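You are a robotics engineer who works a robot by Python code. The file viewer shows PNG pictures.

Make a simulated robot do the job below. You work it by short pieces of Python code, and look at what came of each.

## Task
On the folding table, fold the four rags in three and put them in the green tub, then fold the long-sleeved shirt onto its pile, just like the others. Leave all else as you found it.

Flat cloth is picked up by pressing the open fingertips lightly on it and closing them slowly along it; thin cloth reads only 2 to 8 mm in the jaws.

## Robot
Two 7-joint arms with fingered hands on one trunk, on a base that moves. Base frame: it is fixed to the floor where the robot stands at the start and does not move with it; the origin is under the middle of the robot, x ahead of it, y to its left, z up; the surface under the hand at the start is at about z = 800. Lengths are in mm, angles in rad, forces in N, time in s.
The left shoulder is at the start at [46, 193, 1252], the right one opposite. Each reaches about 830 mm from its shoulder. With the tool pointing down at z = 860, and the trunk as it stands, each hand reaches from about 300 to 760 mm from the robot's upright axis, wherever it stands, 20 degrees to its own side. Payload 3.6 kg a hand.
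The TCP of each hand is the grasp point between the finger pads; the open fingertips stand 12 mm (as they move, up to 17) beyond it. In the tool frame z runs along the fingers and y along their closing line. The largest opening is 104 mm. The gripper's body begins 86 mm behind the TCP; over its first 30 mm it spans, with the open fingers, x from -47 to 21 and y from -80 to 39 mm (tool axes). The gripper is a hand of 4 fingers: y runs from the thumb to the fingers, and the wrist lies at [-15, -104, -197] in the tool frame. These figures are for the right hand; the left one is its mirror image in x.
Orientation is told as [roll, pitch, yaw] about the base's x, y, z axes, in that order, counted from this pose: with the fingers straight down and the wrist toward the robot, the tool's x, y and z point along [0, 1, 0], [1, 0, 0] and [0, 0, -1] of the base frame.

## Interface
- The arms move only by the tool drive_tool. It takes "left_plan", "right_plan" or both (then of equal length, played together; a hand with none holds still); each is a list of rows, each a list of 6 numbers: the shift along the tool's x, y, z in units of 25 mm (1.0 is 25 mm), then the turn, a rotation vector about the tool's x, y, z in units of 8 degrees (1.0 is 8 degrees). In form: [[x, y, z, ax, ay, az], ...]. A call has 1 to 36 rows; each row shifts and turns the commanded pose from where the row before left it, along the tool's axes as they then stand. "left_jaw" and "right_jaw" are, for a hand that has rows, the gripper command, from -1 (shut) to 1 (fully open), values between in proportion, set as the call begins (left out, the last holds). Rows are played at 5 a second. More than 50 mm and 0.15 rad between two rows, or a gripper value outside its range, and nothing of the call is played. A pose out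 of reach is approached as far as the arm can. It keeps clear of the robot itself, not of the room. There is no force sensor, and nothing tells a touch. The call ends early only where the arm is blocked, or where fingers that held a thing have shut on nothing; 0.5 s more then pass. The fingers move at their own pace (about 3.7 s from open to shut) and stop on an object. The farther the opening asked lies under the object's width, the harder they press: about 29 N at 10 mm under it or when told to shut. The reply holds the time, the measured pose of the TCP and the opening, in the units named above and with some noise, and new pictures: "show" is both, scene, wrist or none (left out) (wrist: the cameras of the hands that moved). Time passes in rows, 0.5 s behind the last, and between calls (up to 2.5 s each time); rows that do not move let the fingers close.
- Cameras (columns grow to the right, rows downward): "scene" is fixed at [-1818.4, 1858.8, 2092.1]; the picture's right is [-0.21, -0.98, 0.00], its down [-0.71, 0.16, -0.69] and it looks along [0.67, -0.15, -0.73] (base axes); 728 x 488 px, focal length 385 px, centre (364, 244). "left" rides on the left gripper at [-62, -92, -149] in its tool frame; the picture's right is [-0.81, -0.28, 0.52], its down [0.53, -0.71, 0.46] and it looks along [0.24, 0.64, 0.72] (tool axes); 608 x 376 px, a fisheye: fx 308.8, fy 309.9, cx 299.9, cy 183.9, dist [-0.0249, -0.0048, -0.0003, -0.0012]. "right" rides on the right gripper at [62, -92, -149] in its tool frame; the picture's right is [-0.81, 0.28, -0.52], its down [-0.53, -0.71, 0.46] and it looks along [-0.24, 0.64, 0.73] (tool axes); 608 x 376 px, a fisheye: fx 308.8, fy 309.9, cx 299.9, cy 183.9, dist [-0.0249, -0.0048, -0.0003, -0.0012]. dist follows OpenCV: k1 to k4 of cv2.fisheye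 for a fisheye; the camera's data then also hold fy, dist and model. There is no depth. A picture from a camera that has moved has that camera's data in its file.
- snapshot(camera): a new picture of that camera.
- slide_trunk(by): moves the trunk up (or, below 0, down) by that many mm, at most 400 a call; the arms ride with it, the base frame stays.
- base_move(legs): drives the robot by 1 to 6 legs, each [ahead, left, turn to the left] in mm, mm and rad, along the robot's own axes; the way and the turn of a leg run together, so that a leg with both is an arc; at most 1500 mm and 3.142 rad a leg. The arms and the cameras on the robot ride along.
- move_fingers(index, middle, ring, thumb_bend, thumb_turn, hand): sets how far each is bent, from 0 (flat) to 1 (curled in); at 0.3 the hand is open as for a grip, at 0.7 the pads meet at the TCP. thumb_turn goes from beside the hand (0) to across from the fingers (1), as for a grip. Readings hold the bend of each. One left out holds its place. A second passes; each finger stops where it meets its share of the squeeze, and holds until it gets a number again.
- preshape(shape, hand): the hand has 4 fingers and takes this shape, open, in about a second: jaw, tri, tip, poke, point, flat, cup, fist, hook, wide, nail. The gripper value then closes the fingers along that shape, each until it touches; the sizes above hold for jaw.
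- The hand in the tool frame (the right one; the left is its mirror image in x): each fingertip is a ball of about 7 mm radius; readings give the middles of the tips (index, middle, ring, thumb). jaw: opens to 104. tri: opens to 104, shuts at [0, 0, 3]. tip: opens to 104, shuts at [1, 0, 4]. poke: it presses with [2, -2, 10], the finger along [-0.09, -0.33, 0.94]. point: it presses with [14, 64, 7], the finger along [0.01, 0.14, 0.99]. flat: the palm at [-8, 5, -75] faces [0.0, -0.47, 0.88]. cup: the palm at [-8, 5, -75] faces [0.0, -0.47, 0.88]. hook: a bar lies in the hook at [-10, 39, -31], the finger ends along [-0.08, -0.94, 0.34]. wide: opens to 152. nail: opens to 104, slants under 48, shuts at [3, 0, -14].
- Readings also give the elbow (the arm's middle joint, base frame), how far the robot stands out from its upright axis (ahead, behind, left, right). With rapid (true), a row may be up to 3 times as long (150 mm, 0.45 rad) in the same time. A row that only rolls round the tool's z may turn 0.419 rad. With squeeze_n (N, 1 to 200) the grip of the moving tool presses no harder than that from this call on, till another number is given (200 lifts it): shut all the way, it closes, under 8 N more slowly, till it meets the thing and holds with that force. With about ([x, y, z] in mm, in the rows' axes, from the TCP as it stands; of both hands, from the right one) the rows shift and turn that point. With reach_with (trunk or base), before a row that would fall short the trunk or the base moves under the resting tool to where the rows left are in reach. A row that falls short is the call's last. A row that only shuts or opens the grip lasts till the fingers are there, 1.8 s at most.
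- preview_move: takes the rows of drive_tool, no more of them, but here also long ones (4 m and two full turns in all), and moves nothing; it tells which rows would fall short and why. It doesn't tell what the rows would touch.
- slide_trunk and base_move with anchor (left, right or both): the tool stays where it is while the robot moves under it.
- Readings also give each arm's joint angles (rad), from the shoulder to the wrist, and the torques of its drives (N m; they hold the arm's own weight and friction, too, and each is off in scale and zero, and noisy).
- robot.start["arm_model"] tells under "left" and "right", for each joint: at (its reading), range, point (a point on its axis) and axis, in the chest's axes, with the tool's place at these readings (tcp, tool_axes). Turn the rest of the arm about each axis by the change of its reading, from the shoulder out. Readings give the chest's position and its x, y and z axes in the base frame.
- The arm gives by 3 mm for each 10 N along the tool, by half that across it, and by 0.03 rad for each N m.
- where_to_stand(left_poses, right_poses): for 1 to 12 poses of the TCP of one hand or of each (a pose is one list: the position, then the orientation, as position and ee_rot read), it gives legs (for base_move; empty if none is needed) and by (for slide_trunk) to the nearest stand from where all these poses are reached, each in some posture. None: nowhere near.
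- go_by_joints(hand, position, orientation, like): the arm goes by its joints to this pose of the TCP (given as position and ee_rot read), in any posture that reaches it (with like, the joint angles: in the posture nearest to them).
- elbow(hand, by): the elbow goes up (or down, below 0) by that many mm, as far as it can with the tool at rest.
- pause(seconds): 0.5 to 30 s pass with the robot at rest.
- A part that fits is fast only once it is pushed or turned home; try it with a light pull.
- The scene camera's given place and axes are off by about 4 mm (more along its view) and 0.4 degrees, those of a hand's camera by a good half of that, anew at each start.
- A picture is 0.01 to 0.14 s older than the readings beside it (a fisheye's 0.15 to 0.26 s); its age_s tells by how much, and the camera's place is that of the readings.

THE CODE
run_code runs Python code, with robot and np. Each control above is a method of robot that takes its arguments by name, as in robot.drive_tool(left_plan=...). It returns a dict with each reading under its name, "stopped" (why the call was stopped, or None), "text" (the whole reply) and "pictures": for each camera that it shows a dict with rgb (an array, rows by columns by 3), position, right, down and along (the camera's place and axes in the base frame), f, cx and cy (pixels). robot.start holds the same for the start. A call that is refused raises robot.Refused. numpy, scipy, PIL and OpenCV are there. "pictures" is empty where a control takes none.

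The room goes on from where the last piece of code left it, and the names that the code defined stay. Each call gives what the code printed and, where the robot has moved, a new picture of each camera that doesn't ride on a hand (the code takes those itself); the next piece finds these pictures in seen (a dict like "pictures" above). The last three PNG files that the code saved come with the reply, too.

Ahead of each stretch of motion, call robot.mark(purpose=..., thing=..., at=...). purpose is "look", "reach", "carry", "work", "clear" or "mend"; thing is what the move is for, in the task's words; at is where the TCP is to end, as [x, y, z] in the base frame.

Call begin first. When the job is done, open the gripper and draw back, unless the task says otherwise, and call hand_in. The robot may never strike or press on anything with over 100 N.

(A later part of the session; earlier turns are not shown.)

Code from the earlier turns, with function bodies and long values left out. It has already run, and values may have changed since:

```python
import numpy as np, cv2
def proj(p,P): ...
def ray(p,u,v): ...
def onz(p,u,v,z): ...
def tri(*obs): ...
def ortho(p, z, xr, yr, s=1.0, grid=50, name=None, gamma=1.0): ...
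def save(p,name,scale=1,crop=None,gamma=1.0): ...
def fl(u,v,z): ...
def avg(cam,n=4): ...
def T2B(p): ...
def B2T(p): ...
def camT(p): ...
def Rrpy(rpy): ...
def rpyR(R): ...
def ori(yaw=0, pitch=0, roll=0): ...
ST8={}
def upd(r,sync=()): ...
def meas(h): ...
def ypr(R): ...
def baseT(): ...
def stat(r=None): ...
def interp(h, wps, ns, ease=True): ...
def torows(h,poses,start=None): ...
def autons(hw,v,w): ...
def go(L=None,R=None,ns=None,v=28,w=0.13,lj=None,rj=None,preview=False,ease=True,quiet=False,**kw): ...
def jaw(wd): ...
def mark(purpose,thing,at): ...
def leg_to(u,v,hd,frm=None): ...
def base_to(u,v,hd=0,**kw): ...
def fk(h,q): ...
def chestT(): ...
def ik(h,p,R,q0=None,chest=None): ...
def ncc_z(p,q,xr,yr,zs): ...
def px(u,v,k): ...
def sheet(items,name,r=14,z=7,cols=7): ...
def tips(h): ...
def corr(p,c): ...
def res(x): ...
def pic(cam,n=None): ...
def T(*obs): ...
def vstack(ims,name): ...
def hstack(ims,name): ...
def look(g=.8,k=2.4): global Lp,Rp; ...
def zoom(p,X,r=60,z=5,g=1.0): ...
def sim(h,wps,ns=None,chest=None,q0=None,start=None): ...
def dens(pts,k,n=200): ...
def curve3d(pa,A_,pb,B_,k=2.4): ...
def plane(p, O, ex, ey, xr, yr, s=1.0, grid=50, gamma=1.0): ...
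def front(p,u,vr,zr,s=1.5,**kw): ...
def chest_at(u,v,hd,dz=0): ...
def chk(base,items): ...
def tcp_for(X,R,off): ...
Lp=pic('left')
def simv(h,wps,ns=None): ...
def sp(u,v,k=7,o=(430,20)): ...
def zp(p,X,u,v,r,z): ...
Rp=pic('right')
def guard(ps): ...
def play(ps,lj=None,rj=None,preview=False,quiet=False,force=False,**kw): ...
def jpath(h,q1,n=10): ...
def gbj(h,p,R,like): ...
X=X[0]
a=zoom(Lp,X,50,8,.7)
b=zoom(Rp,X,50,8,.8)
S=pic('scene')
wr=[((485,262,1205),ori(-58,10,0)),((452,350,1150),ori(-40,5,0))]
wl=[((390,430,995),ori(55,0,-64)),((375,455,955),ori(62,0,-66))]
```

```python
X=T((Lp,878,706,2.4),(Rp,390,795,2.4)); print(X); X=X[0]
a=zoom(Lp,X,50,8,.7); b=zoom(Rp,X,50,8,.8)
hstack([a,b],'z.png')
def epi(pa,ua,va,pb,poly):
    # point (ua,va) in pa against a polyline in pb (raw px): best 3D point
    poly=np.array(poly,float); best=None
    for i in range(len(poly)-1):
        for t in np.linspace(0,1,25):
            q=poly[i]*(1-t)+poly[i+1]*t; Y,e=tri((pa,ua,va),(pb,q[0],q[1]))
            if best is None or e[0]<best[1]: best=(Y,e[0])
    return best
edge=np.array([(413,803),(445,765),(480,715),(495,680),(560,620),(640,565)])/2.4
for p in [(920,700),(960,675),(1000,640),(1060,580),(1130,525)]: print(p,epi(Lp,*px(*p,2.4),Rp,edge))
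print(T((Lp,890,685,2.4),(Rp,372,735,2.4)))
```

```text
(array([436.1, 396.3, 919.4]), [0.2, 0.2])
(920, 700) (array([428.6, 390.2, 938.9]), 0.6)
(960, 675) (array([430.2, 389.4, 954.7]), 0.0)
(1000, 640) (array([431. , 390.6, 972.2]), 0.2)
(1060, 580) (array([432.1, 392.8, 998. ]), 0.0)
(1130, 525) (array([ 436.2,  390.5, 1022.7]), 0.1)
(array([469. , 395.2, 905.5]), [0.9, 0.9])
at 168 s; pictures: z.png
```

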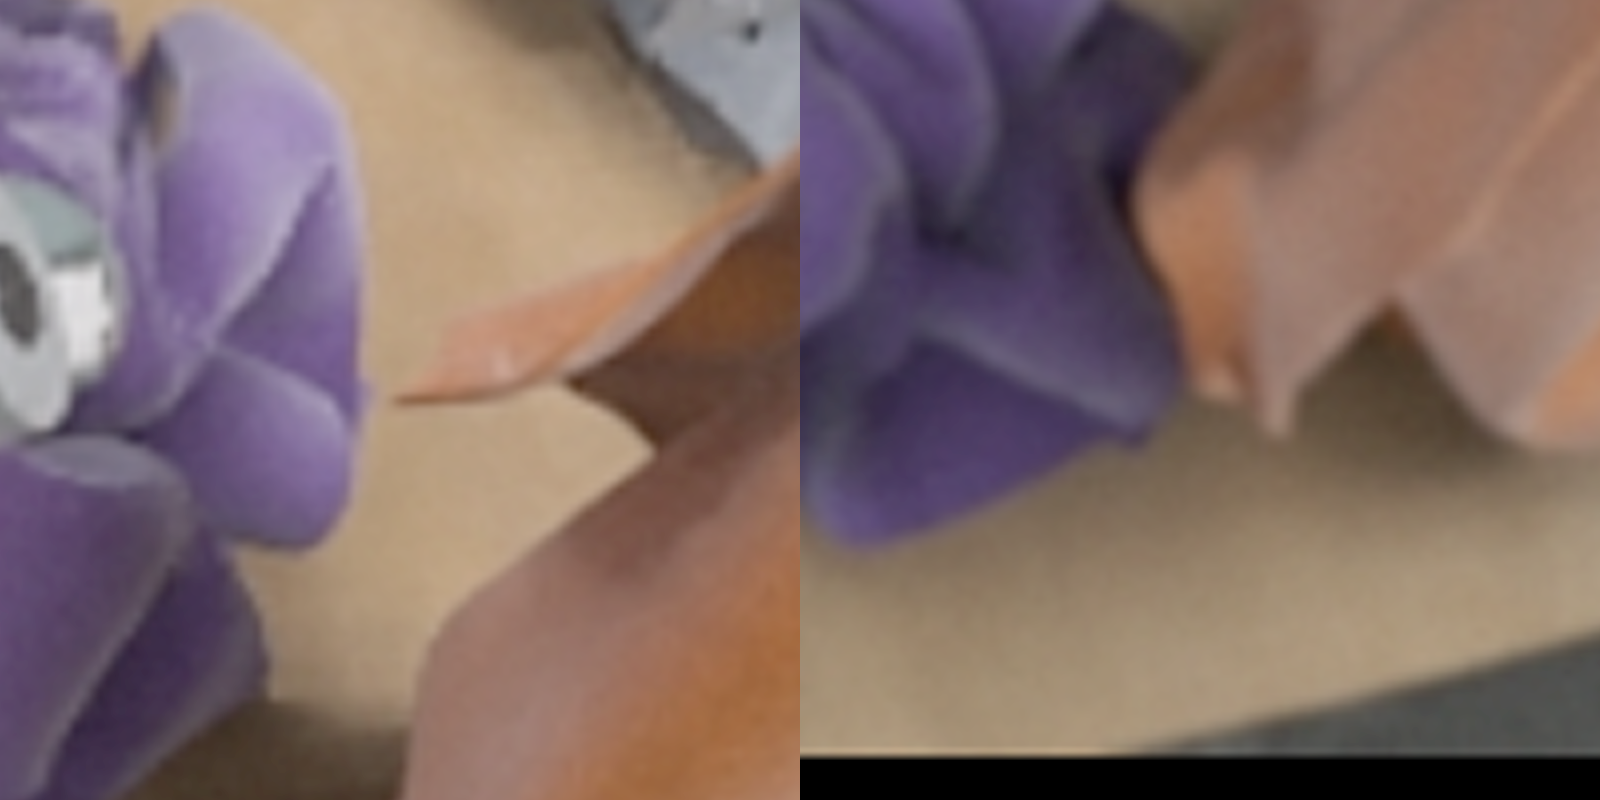

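```python
Rl=ori(72,0,-78)
wl=[((400,403,948),Rl),((453,391,938),Rl)]
sim('left',wl,[4,4])
mark('reach','orange rag',(453,391,938))
go(L=wl,ns=[4,4],lj=jaw(30))
look(g=.7)
X=np.array([450,390,938.])
hstack([zoom(Lp,X,60,6,.7),zoom(Rp,X,60,6,.8)],'z.png')
```

```text
left maxerr 0.0 q [ 0.24 -0.38  0.1   1.82 -0.9  -0.32  1.98] elbow [-52. 311. 960.] v range 311.0 455.0 zmin 946.0 wrist [285. 371. 955.]
left [453.9 391.1 937.7] ypr [ 71.8   0.2 -78.1] err [ 0.9  0.1 -0.3] w 30.0 elbow [-34. 459. 942.] q [ 0.31  0.15 -0.36  1.82 -1.03 -0.8   2.6 ]
right [ 450.8  349.9 1150.7] ypr [-40.    4.9   0. ] err [-1.2 -0.1  0.7] w 0.0 elbow [ 228.  153. 1321.] q [ 2.15 -0.28 -1.62  0.96  1.13 -1.84  1.83]
t 170.6 base [-9.89740e+01  2.33182e+02 -2.00000e-03] chest [ -73.  231. 1259.]
at 171 s; pictures: scene, l.png, r.png, z.png
```

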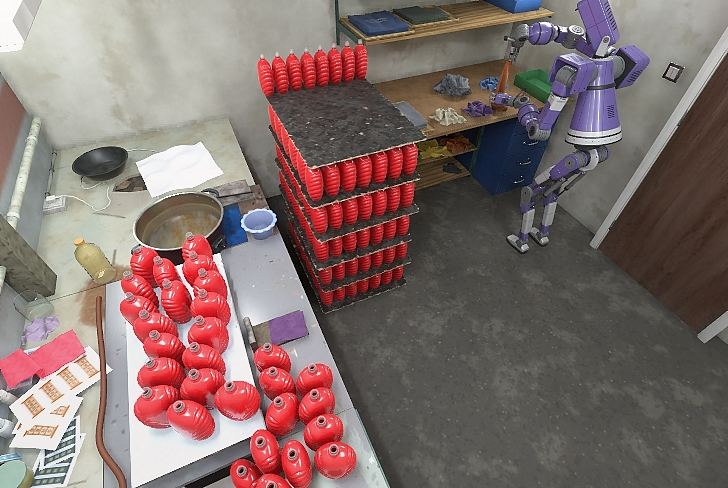

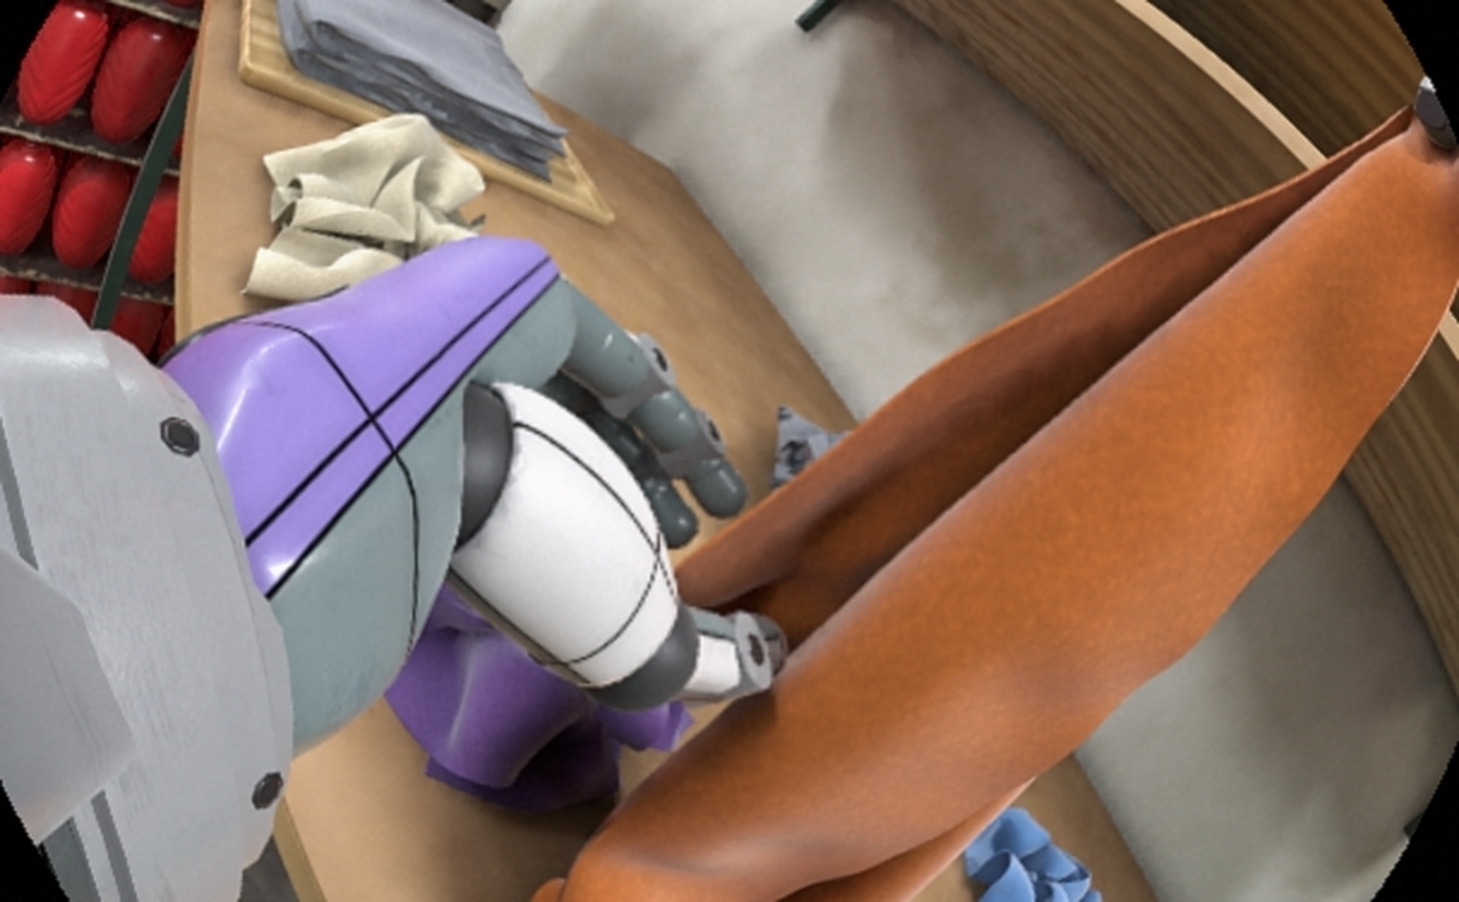

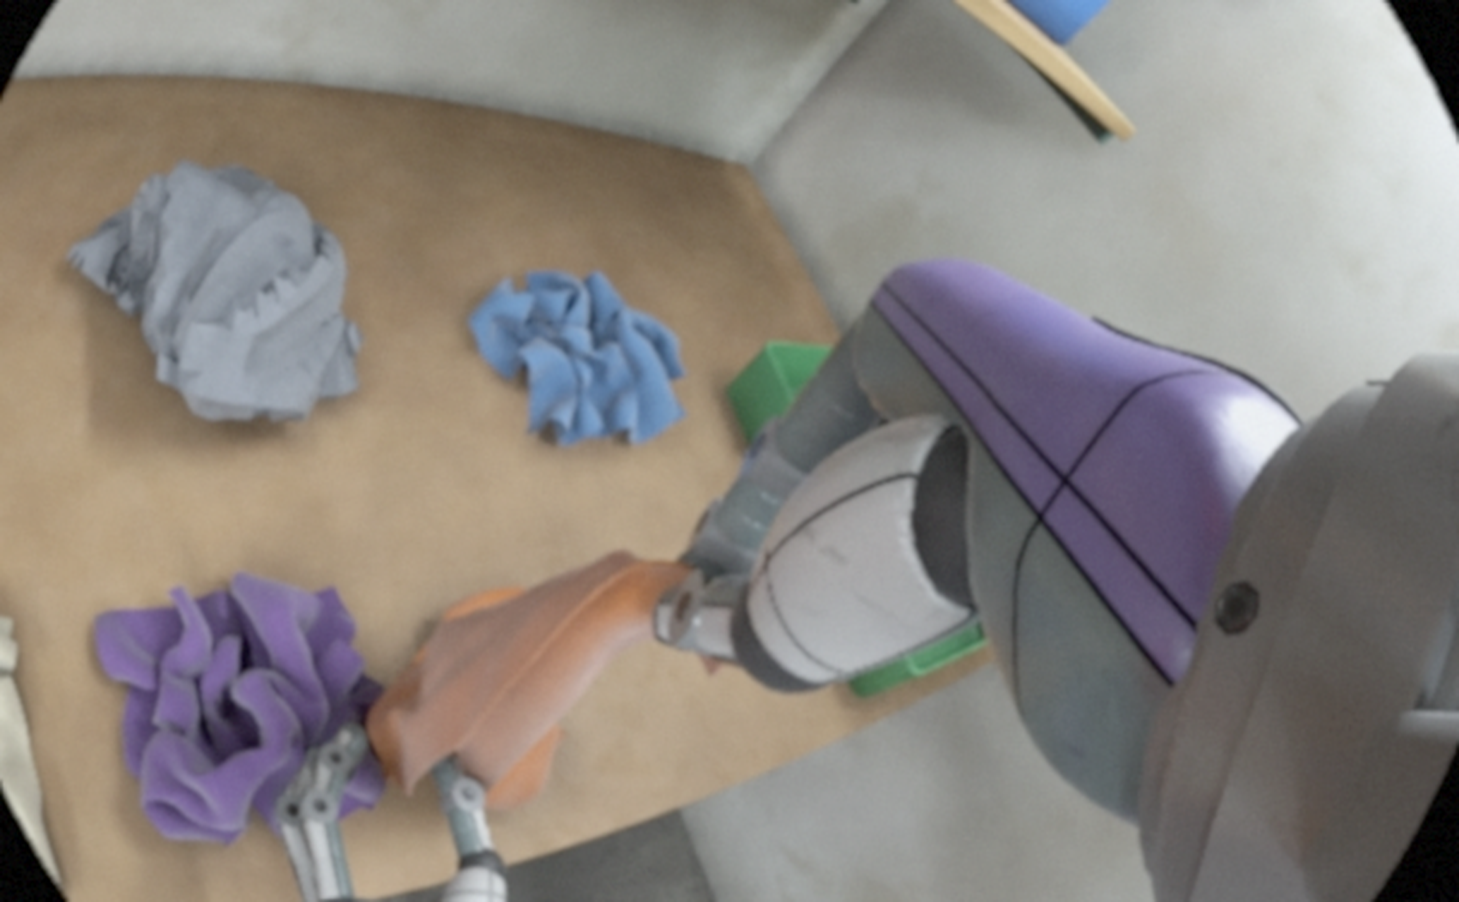

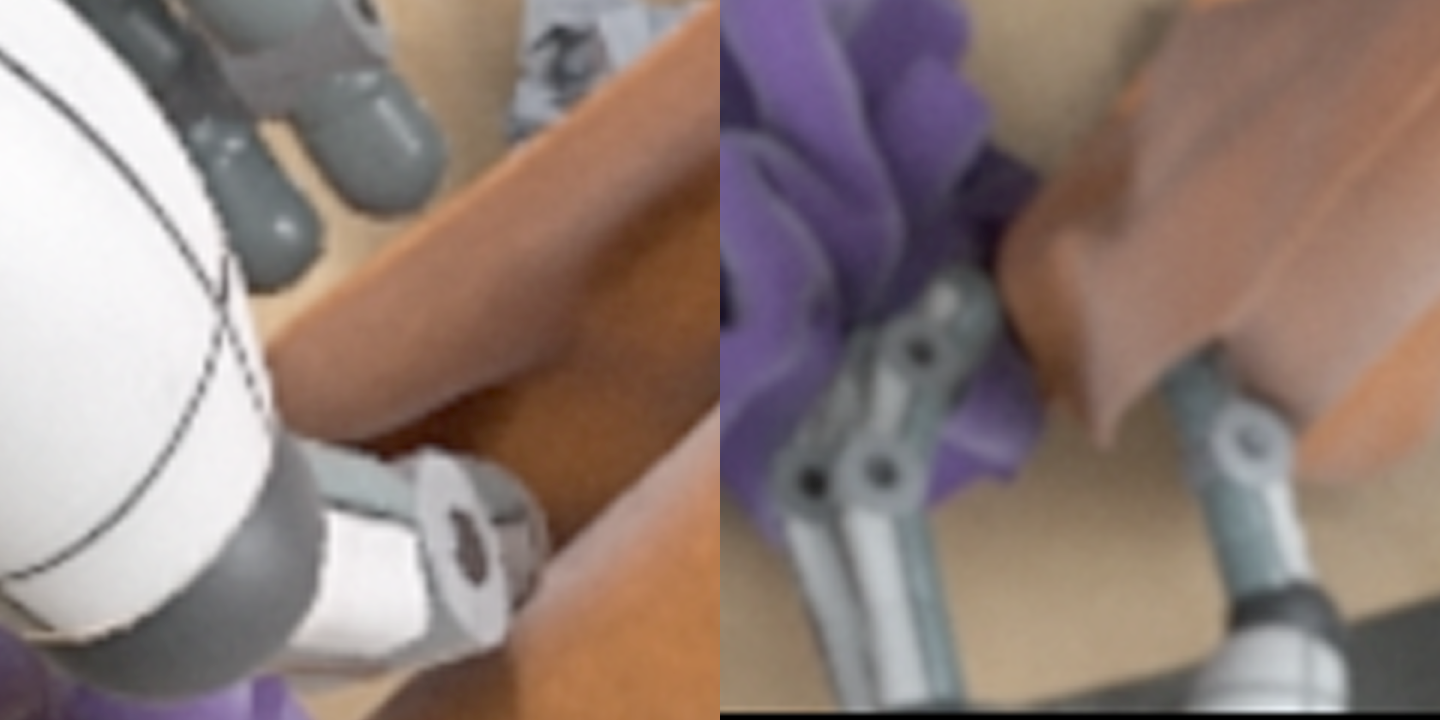

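```python
go(L=[(None,None)],ns=[1],lj=-1,squeeze_n=15)
go(L=[(None,None)],ns=[2],quiet=True)
print(ST8['left_gripper_width'])
def pair(cs,ds,dirs,Rls,Rrs):
    wl=[];wr=[]
    for c,d,n,Rl,Rr in zip(cs,ds,dirs,Rls,Rrs):
        n=np.array(n,float); n/=np.linalg.norm(n); c=np.array(c,float)
        wl.append((c+n*d/2,Rl)); wr.append((c-n*d/2,Rr))
    return wl,wr
wl,wr=pair([(470,340,1095),(500,275,1155),(530,215,1190),(540,190,1195)],[212,210,210,212],[(0,.55,-.83),(0,.85,-.52),(0,.98,-.17),(0,1,0)],
 [ori(45,0,-60),ori(18,10,-35),ori(-3,15,-12),ori(-12,15,-5)],[ori(-25,8,0),ori(-8,12,5),ori(6,15,5),ori(12,15,5)])
sim('left',wl,[4,4,4,3]); sim('right',wr,[4,4,4,3])
look(g=.7)
X=np.array([450,390,938.])
hstack([zoom(Lp,X,60,6,.7),zoom(Rp,X,60,6,.8)],'z.png')
import os
os.remove('l.png'); os.remove('r.png')
```

```text
left [453.5 391.3 937.2] ypr [ 71.8   0.2 -78. ] err [ 0.5  0.3 -0.8] w 0.0 elbow [-34. 459. 942.] q [ 0.31  0.15 -0.36  1.82 -1.03 -0.8   2.6 ]
right [ 450.8  349.9 1150.4] ypr [-40.    4.9   0. ] err [-1.2 -0.1  0.4] w 0.0 elbow [ 229.  153. 1321.] q [ 2.15 -0.28 -1.62  0.96  1.13 -1.84  1.83]
t 173.8 base [-9.89740e+01  2.33182e+02 -2.00000e-03] chest [ -73.  231. 1259.]
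0.0
left maxerr 0.0 q [ 1.71  0.48 -0.92  1.55  0.83 -1.35  0.67] elbow [ 231.  546. 1213.] v range 500.0 637.0 zmin 950.0 wrist [ 440.  346. 1323.]
right maxerr 0.0 q [ 2.1   0.79 -1.52  1.57  1.22 -0.97  0.72] elbow [ 182. -162. 1300.] v range -162.0 137.0 zmin 1300.0 wrist [ 440.   34. 1323.]
at 175 s; pictures: scene, z.png
```

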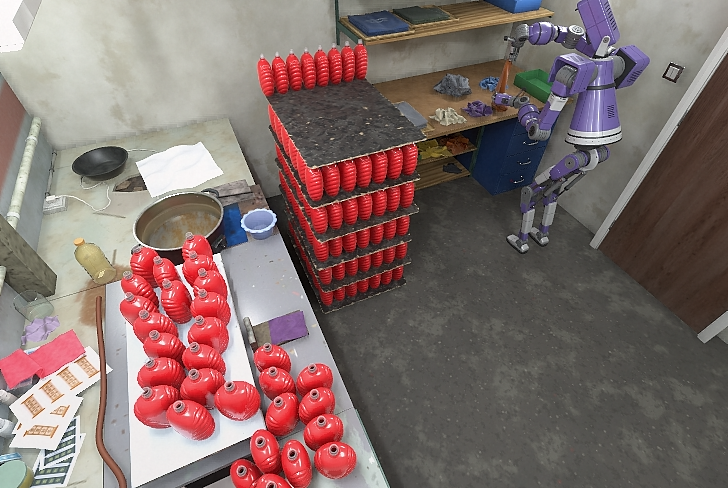

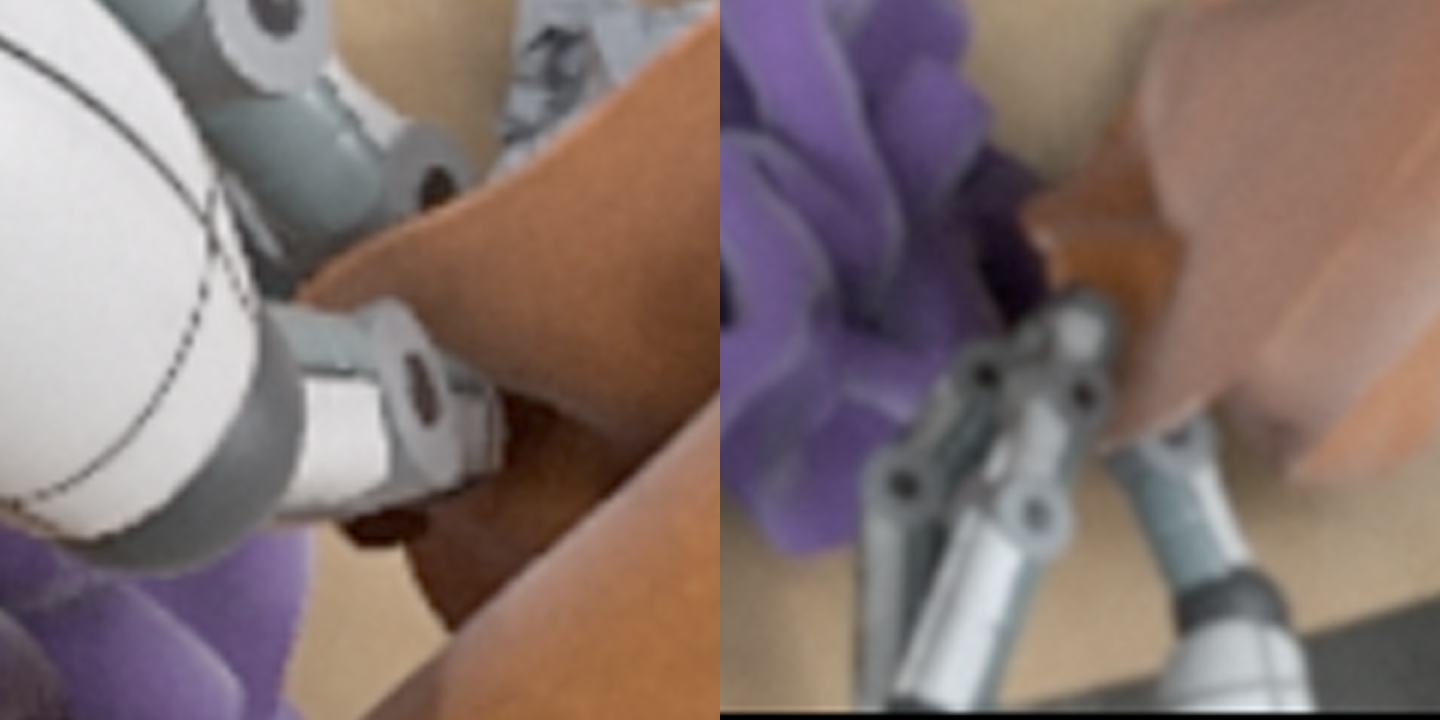

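```python
wl,wr=pair([(470,335,1095),(500,275,1155),(530,218,1190),(540,195,1195)],[212,210,212,216],[(0,.55,-.83),(0,.85,-.52),(0,.98,-.17),(0,1,0)],
 [ori(45,0,-60),ori(18,10,-35),ori(-3,15,-12),ori(-12,15,-5)],[ori(-25,8,0),ori(-8,12,5),ori(6,15,5),ori(12,15,5)])
mark('work','orange rag',(540,195,1195))
go(L=wl,R=wr,ns=[5,5,4,3])
robot.pause(seconds=.5)
look(g=.8)
S=pic('scene'); hstack([zoom(S,np.array([540,195,1000.]),50,8)],'z.png')
```

```text
left [ 539.5  302.2 1194.9] ypr [-12.2  15.1  -4.7] err [-0.5 -0.8 -0.1] w 0.0 elbow [ 229.  550. 1212.] q [ 1.7   0.49 -0.91  1.56  0.84 -1.35  0.66]
right [ 539.6   87.  1195.4] ypr [11.7 14.9  5. ] err [-0.4 -0.   0.4] w 0.0 elbow [ 183. -160. 1302.] q [ 2.1   0.78 -1.53  1.58  1.22 -0.97  0.74]
t 178.4 base [-9.89740e+01  2.33182e+02 -2.00000e-03] chest [ -74.  231. 1260.]
at 180 s; pictures: scene, l.png, r.png, z.png
```

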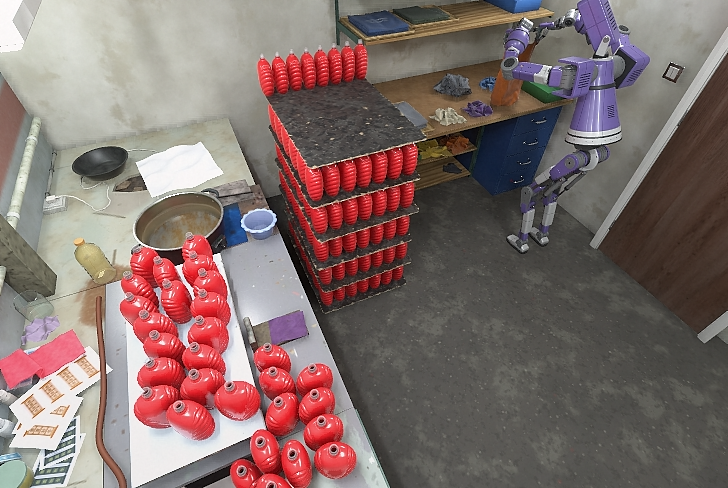

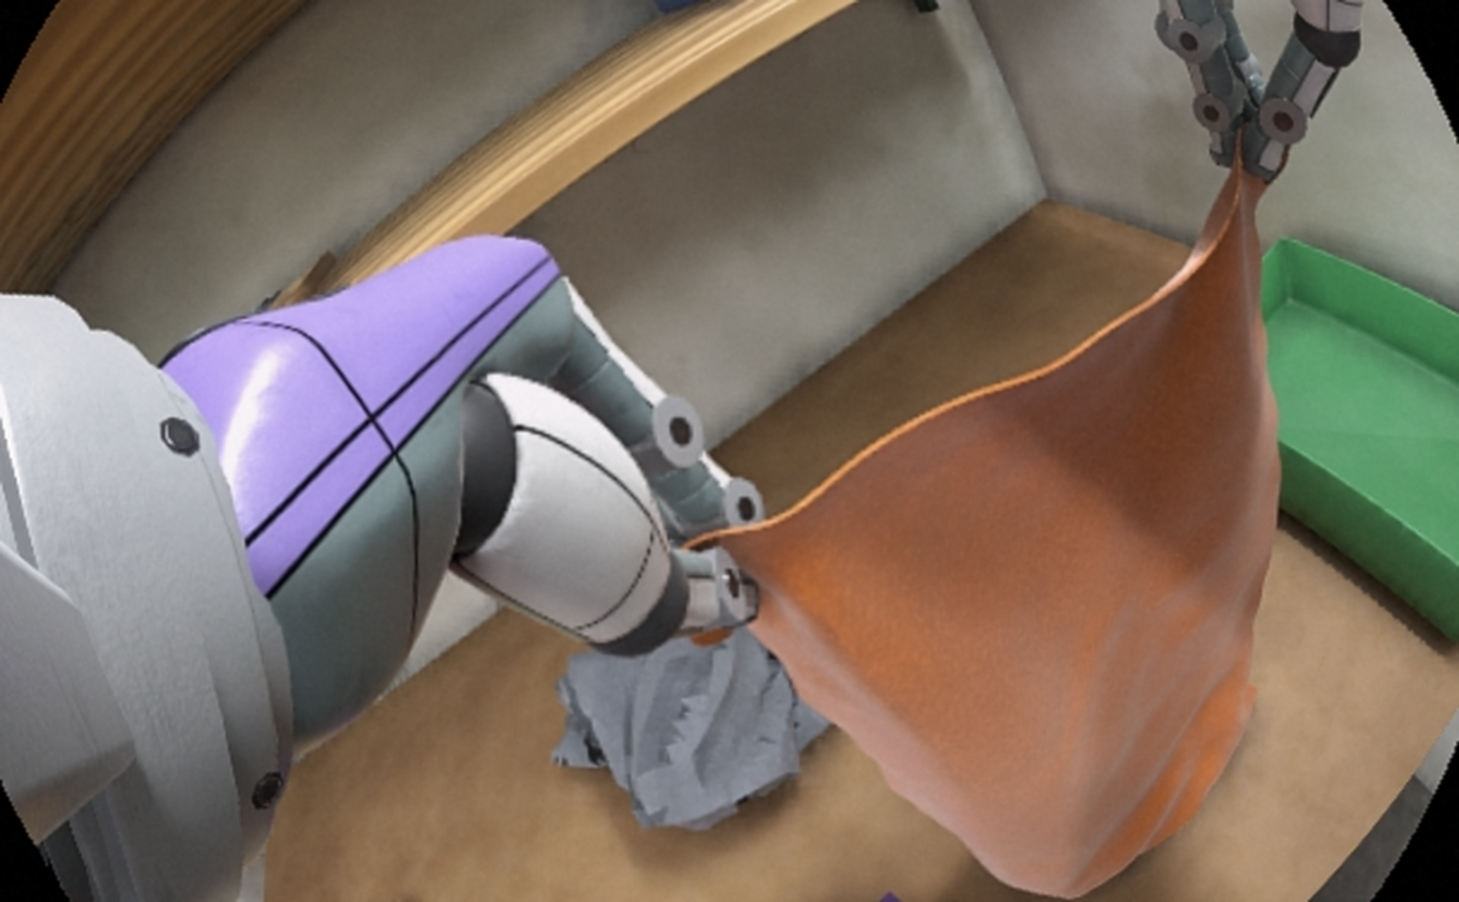

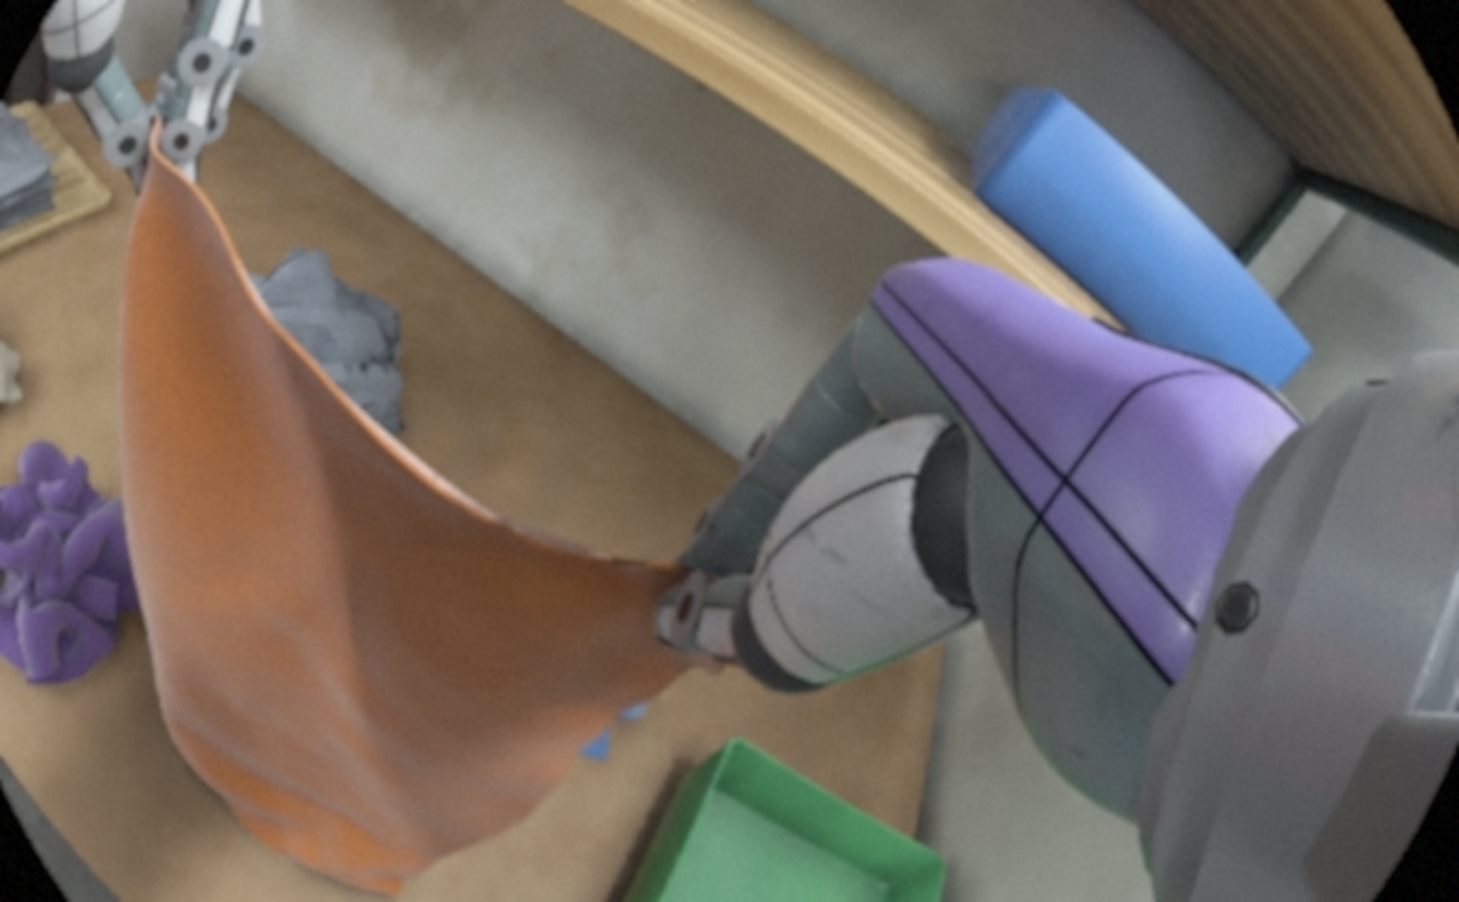

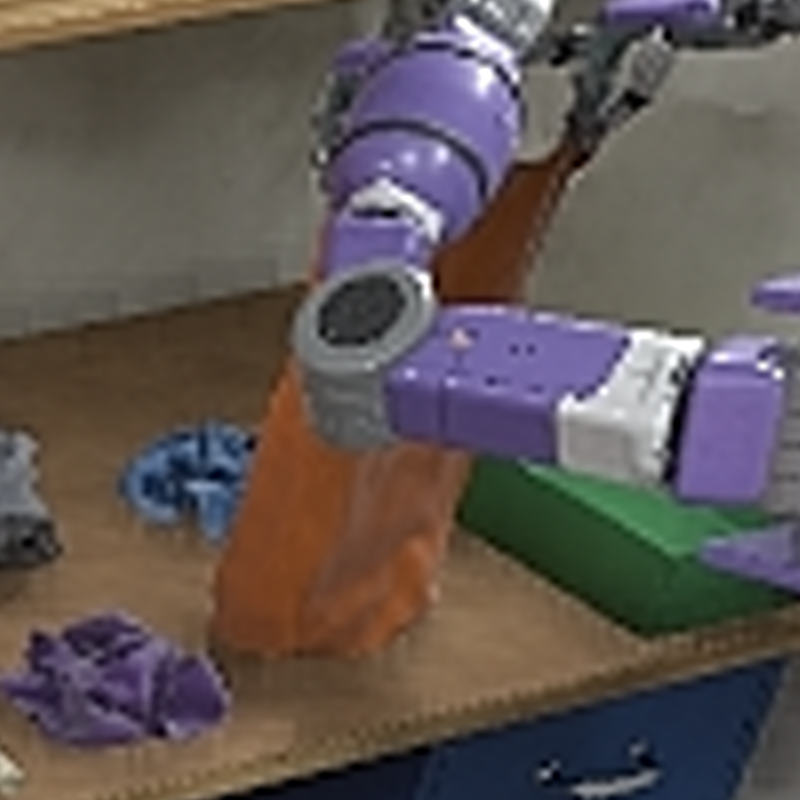

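```python
edgeR=np.array([(155,125),(152,150),(200,195),(235,255),(280,325),(350,400),(420,470),(500,520),(600,555),(680,566)])/2.4
pts=[]
for p in [(720,535),(790,515),(860,460),(930,415),(1000,385),(1060,365),(1120,320),(1180,280),(1220,230),(1238,170)]:
    Y,e=epi(Lp,*px(*p,2.4),Rp,edgeR); pts.append(Y); print(p,Y,e)
pts=np.array(pts); print(np.linalg.norm(np.diff(pts,axis=0),axis=1).sum())
botR=np.array([(165,720),(215,790),(260,840),(330,878),(398,892),(440,855),(520,822),(580,760)])/2.4
for p in [(990,875),(1070,897),(1150,850),(1200,800),(1250,720),(1255,690)]:
    print(p,epi(Lp,*px(*p,2.4),Rp,botR))
a=front(Lp,530,(0,400),(780,1230),1.5); b=front(Rp,530,(0,400),(780,1230),1.5); c=front(S,530,(0,400),(780,1230),1.5)
hstack([a,b,c],'z.png')
```

```text
(720, 535) [ 525.2  295.5 1214.8] 0.1
(790, 515) [ 516.2  280.8 1215.4] 0.0
(860, 460) [ 510.8  263.3 1220.5] 0.0
(930, 415) [ 515.3  244.7 1214.5] 0.0
(1000, 385) [ 514.3  227.1 1209.4] 0.0
(1060, 365) [ 516.1  209.2 1200.4] 0.0
(1120, 320) [ 514.3  188.9 1200.4] 0.0
(1180, 280) [ 517.5  161.  1193. ] 0.0
(1220, 230) [ 500.2  160.3 1214.1] 0.0
(1238, 170) [ 477.9  178.2 1245. ] 0.0
213.5970317484838
(990, 875) (array([ -91.9,  172.5, 2945.1]), 0.1)
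(1070, 897) (array([504.3, 281. , 811.4]), 0.1)
(1150, 850) (array([495.8, 221.4, 802.4]), 0.0)
(1200, 800) (array([475.9, 199.7, 922.3]), 0.0)
(1250, 720) (array([ 456.7,  198.8, 1066.3]), 0.1)
(1255, 690) (array([526.4,  96.9, 812.7]), 0.3)
at 180 s; pictures: z.png
```

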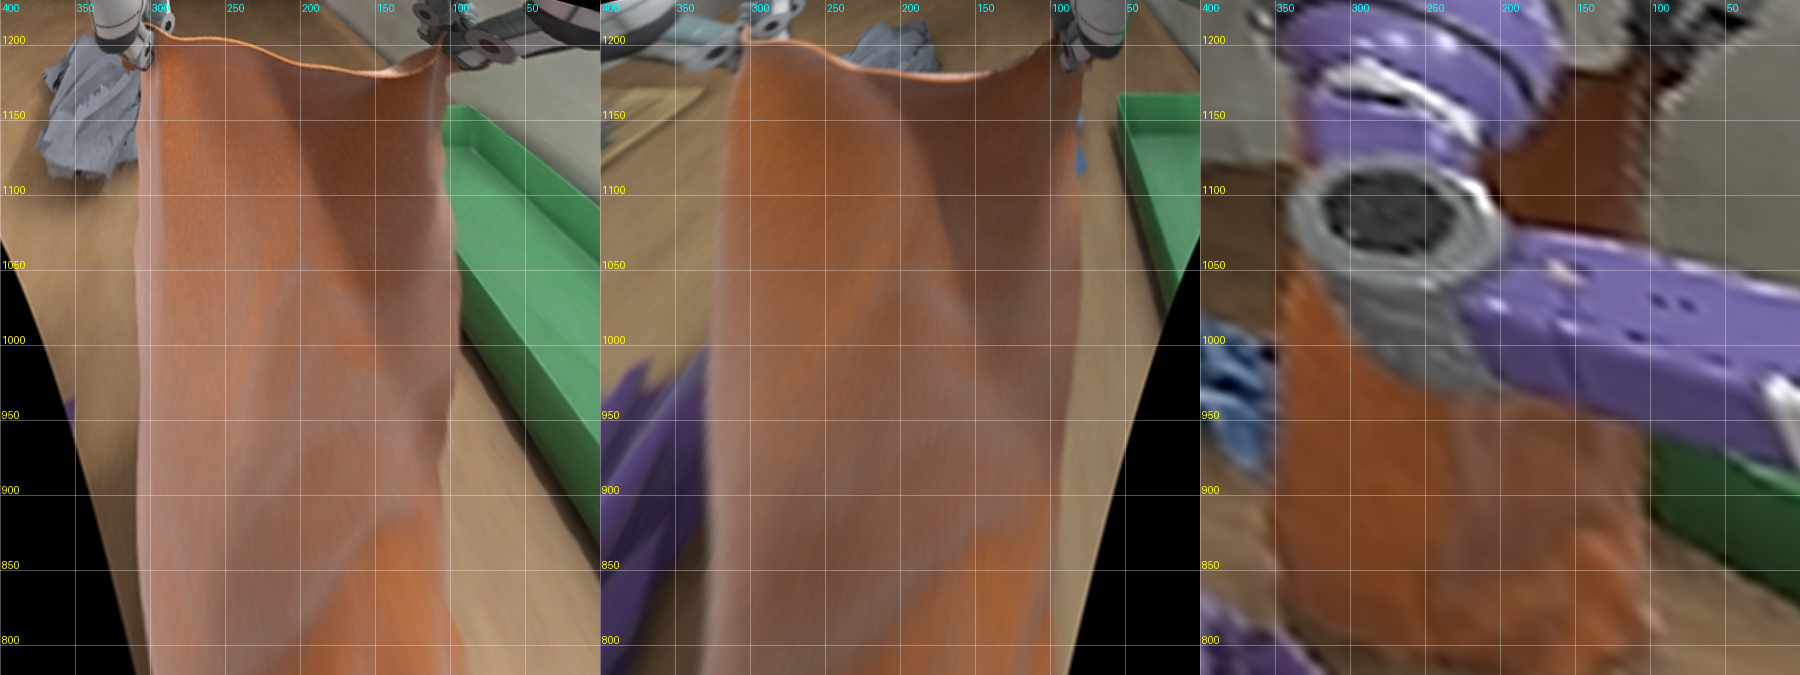

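```python
def sym(cs,d,yaw,pitch,roll=0):
    n=len(cs); f=lambda x: list(x) if np.ndim(x) else [x]*n
    d,yaw,pitch,roll=f(d),f(yaw),f(pitch),f(roll)
    return pair(cs,d,[(0,1,0)]*n,[ori(-y,p,-r) for y,p,r in zip(yaw,pitch,roll)],[ori(y,p,r) for y,p,r in zip(yaw,pitch,roll)])
wl,wr=sym([(548,195,1203),(505,195,1168),(435,195,1122)],[225,226,226],8,[10,12,15],5)
sim('left',wl,[3,3,4]); sim('right',wr,[3,3,4])
go(L=wl,R=wr,ns=[3,4,5])
look(g=.8)
S=pic('scene')
hstack([ortho(Lp,803,(330,700),(0,400),1.5),ortho(Rp,803,(330,700),(0,400),1.5),zoom(S,np.array([480,195,880.]),35,8)],'z.png')
```

```text
left maxerr 0.0 q [ 1.47  0.68 -0.94  2.09  0.68 -1.49  1.  ] elbow [ 186.  601. 1160.] v range 532.0 601.0 zmin 1160.0 wrist [ 332.  351. 1250.]
right maxerr 0.0 q [ 2.    1.02 -1.58  2.12  0.89 -1.06  1.17] elbow [ 132. -213. 1271.] v range -213.0 -142.0 zmin 1271.0 wrist [ 332.   39. 1250.]
Traceback (most recent call last):
  File "code97", line 7, in <module>
    go(L=wl,R=wr,ns=[3,4,5])
    ~~^^^^^^^^^^^^^^^^^^^^^^
  File "code70", line 15, in play
    if not preview and not force: guard(ps)
                                  ~~~~~^^^^
  File "code70", line 9, in guard
    if h=='right' and el[1]<-208: raise RuntimeError('right elbow near wall %s at %s'%(el.round(),p.round()))
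                                  ^^^^^^^^^^^^^^^^^^^^^^^^^^^^^^^^^^^^^^^^^^^^^^^^^^^^^^^^^^^^^^^^^^^^^^^^^^^
RuntimeError: right elbow near wall [ 135. -210. 1274.] at [ 440.   82. 1125.]
at 180 s; pictures: none, as the robot has not moved
```

```python
upd(robot.elbow(hand='right',by=-120)); stat()
sim('right',wr,[3,3,4])
go(L=wl,R=wr,ns=[3,4,5])
look(g=.8)
S=pic('scene')
hstack([ortho(Lp,803,(330,700),(0,400),1.5),ortho(Rp,803,(330,700),(0,400),1.5),zoom(S,np.array([480,195,880.]),35,8)],'z.png')
```

```text
left [ 539.7  302.7 1194.8] ypr [-12.1  15.1  -4.8] err [-0.3 -0.3 -0.2] w 0.0 elbow [ 229.  550. 1211.] q [ 1.7   0.49 -0.91  1.56  0.83 -1.35  0.66]
right [ 539.7   86.8 1195.5] ypr [12.1 14.9  5.1] err [-0.3 -0.2  0.5] w 0.0 elbow [ 211. -112. 1182.] q [ 1.56  0.56 -0.66  1.57  0.85 -1.41  0.45]
t 181.8 base [-9.89740e+01  2.33182e+02 -2.00000e-03] chest [ -73.  231. 1259.]
right maxerr 0.0 q [ 1.25  0.77 -0.63  2.12  0.74 -1.47  0.77] elbow [ 146. -167. 1127.] v range -167.0 -96.0 zmin 1127.0 wrist [ 332.   39. 1250.]
left [ 434.2  307.9 1121.2] ypr [-8.  15.2 -4.9] err [-0.8 -0.1 -0.8] w 0.0 elbow [ 185.  602. 1161.] q [ 1.47  0.68 -0.95  2.1   0.67 -1.48  1.01]
right [ 434.3   82.3 1122.9] ypr [ 8.3 14.6  4.9] err [-0.7  0.3  0.9] w 0.0 elbow [ 146. -167. 1128.] q [ 1.24  0.77 -0.62  2.11  0.74 -1.48  0.76]
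t 185.4 base [-9.89740e+01  2.33182e+02 -2.00000e-03] chest [ -74.  231. 1260.]
at 186 s; pictures: scene, l.png, r.png, z.png
```

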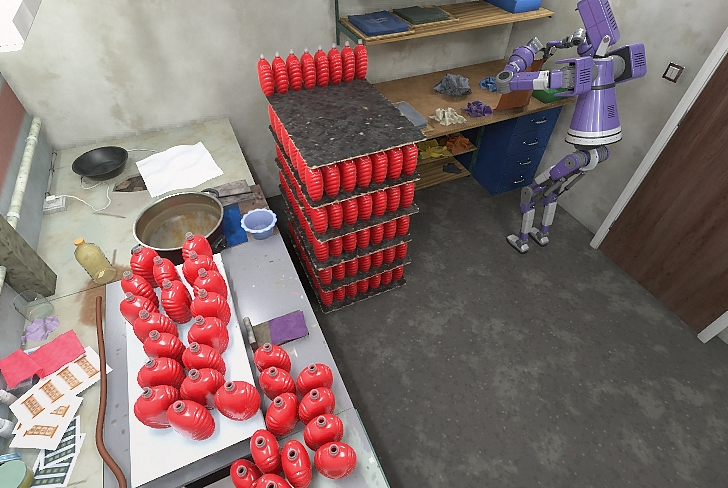

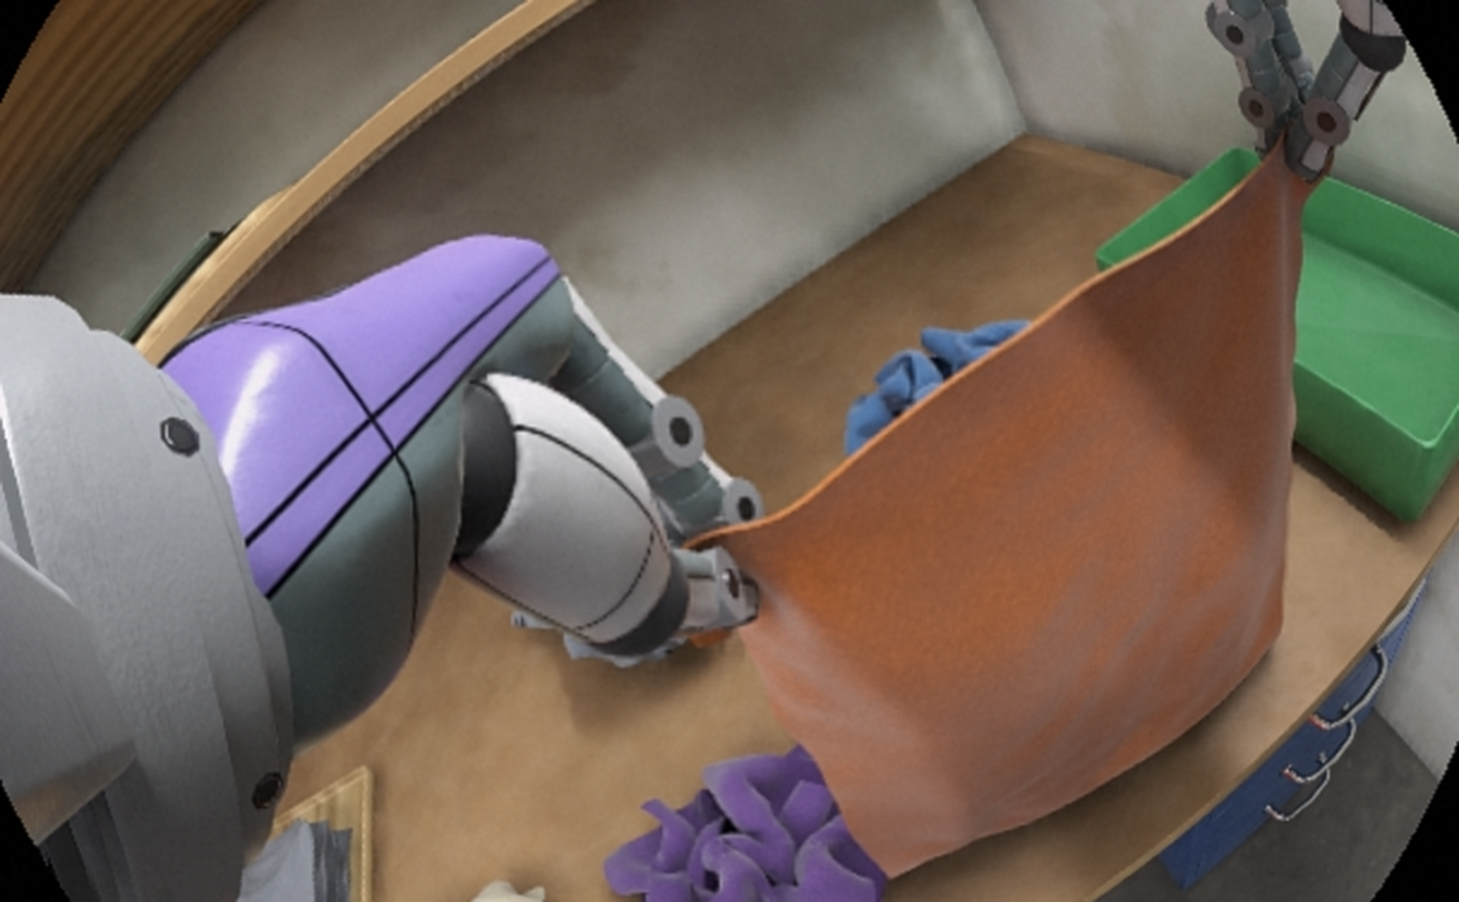

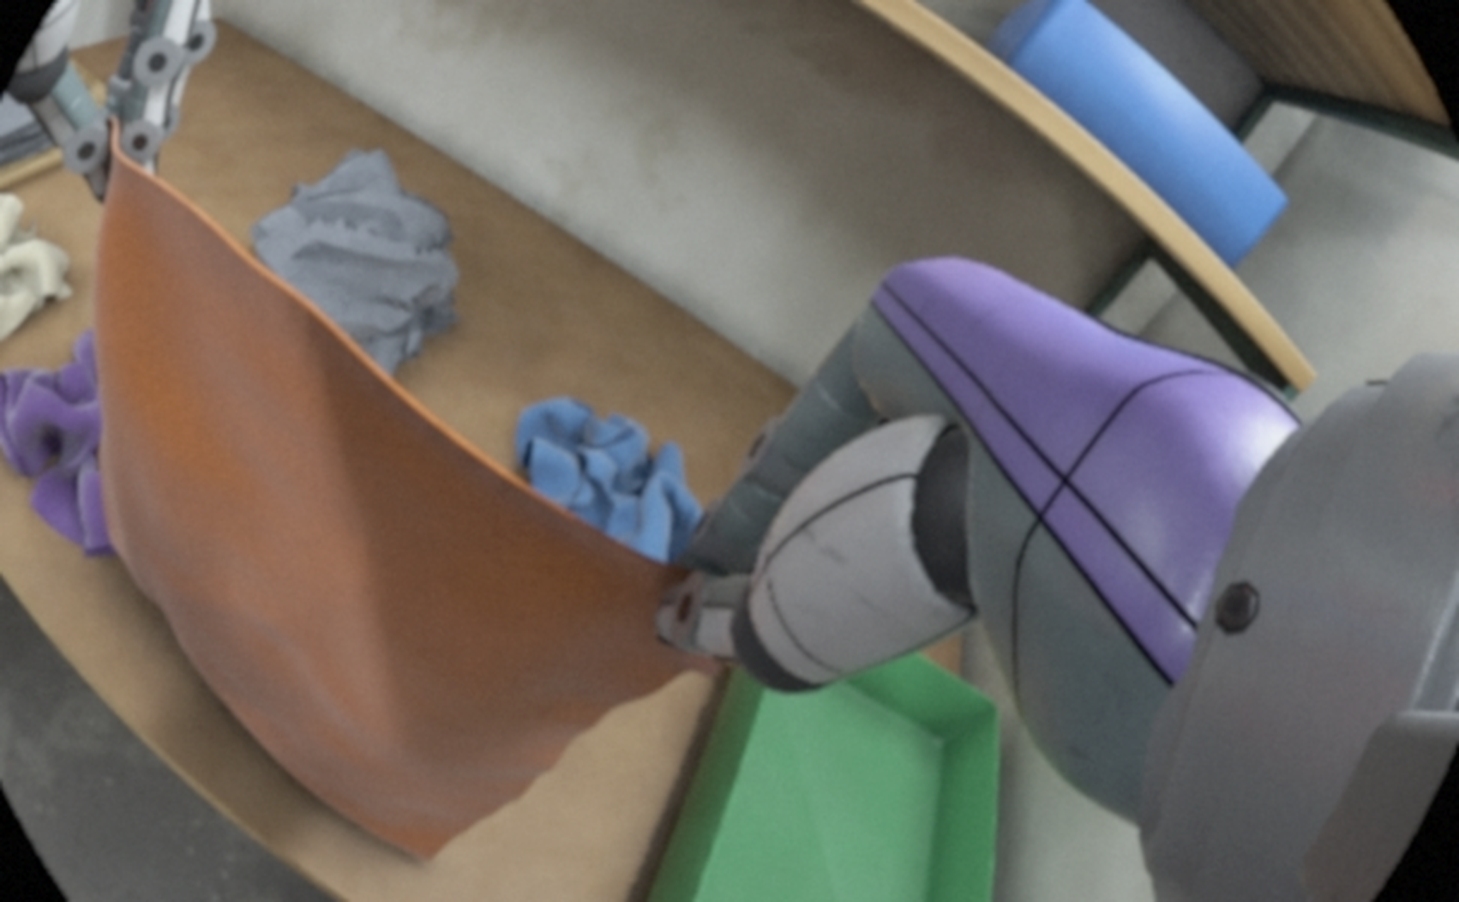

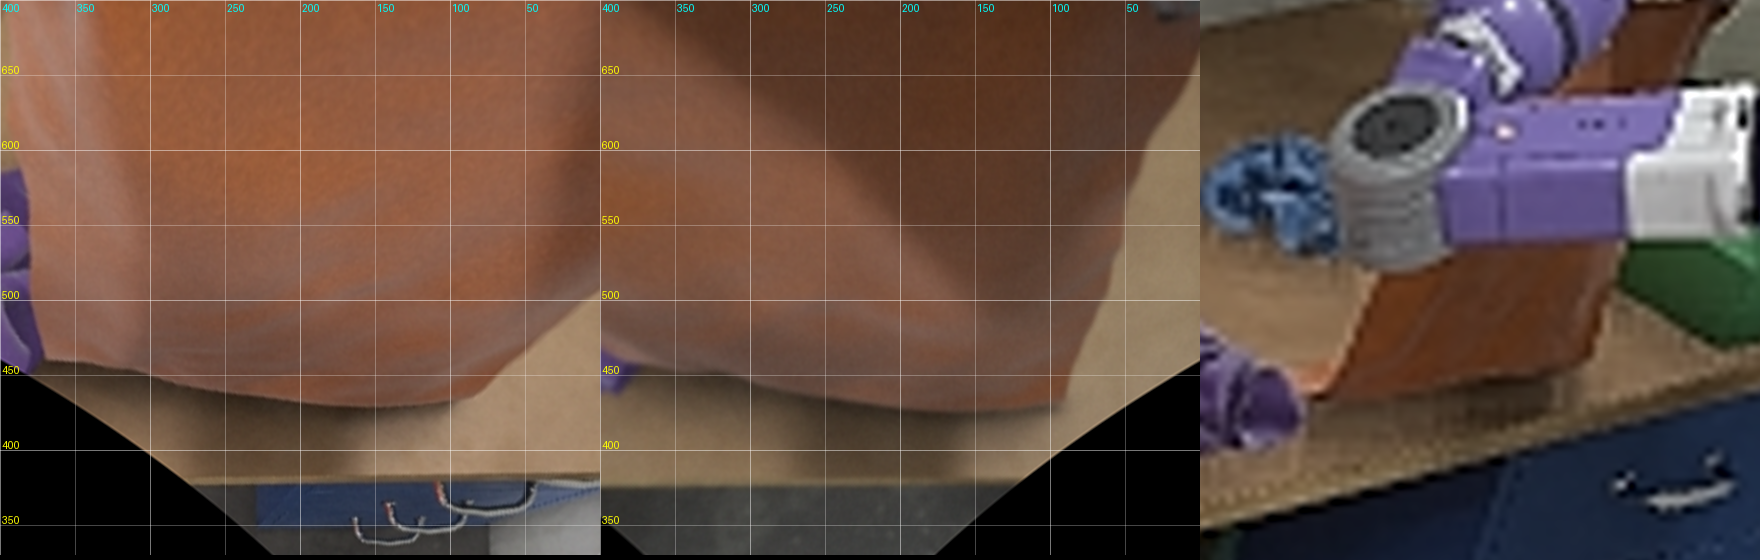

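```python
S=pic('scene',8)
a=ortho(S,803,(330,700),(0,500),1.8); b=zoom(S,np.array([480,330,820.]),18,18,.8)
hstack([a,b],'z.png')
leftR=np.array([(105,200),(97,300),(100,420),(108,520),(125,565),(160,610)])/2.4
for p in [(760,680),(800,740),(840,810),(870,850),(890,876)]: print('left edge',p,epi(Lp,*px(*p,2.4),Rp,leftR))
rightR=np.array([(700,672),(620,705),(570,745),(525,793),(470,830),(430,858)])/2.4
for p in [(1300,220),(1296,300),(1292,420),(1286,520),(1282,620)]: print('right edge',p,epi(Lp,*px(*p,2.4),Rp,rightR))
```

```text
left edge (760, 680) (array([ 432.4,  321.2, 1077.6]), 0.3)
left edge (800, 740) (array([ 434.9,  327.9, 1035.5]), 0.2)
left edge (840, 810) (array([441.1, 342.3, 963.2]), 0.2)
left edge (870, 850) (array([444.5, 351.8, 899.6]), 0.2)
left edge (890, 876) (array([453.5, 363.6, 826.2]), 0.0)
right edge (1300, 220) (array([ 450.9,   62.6, 1074.4]), 0.1)
right edge (1296, 300) (array([ 449.6,   72.3, 1042.1]), 0.2)
right edge (1292, 420) (array([450.3,  75.5, 974.3]), 0.1)
right edge (1286, 520) (array([448.6,  77.9, 901.4]), 0.0)
right edge (1282, 620) (array([432.2,  89.5, 828.9]), 0.1)
at 186 s; pictures: z.png
```

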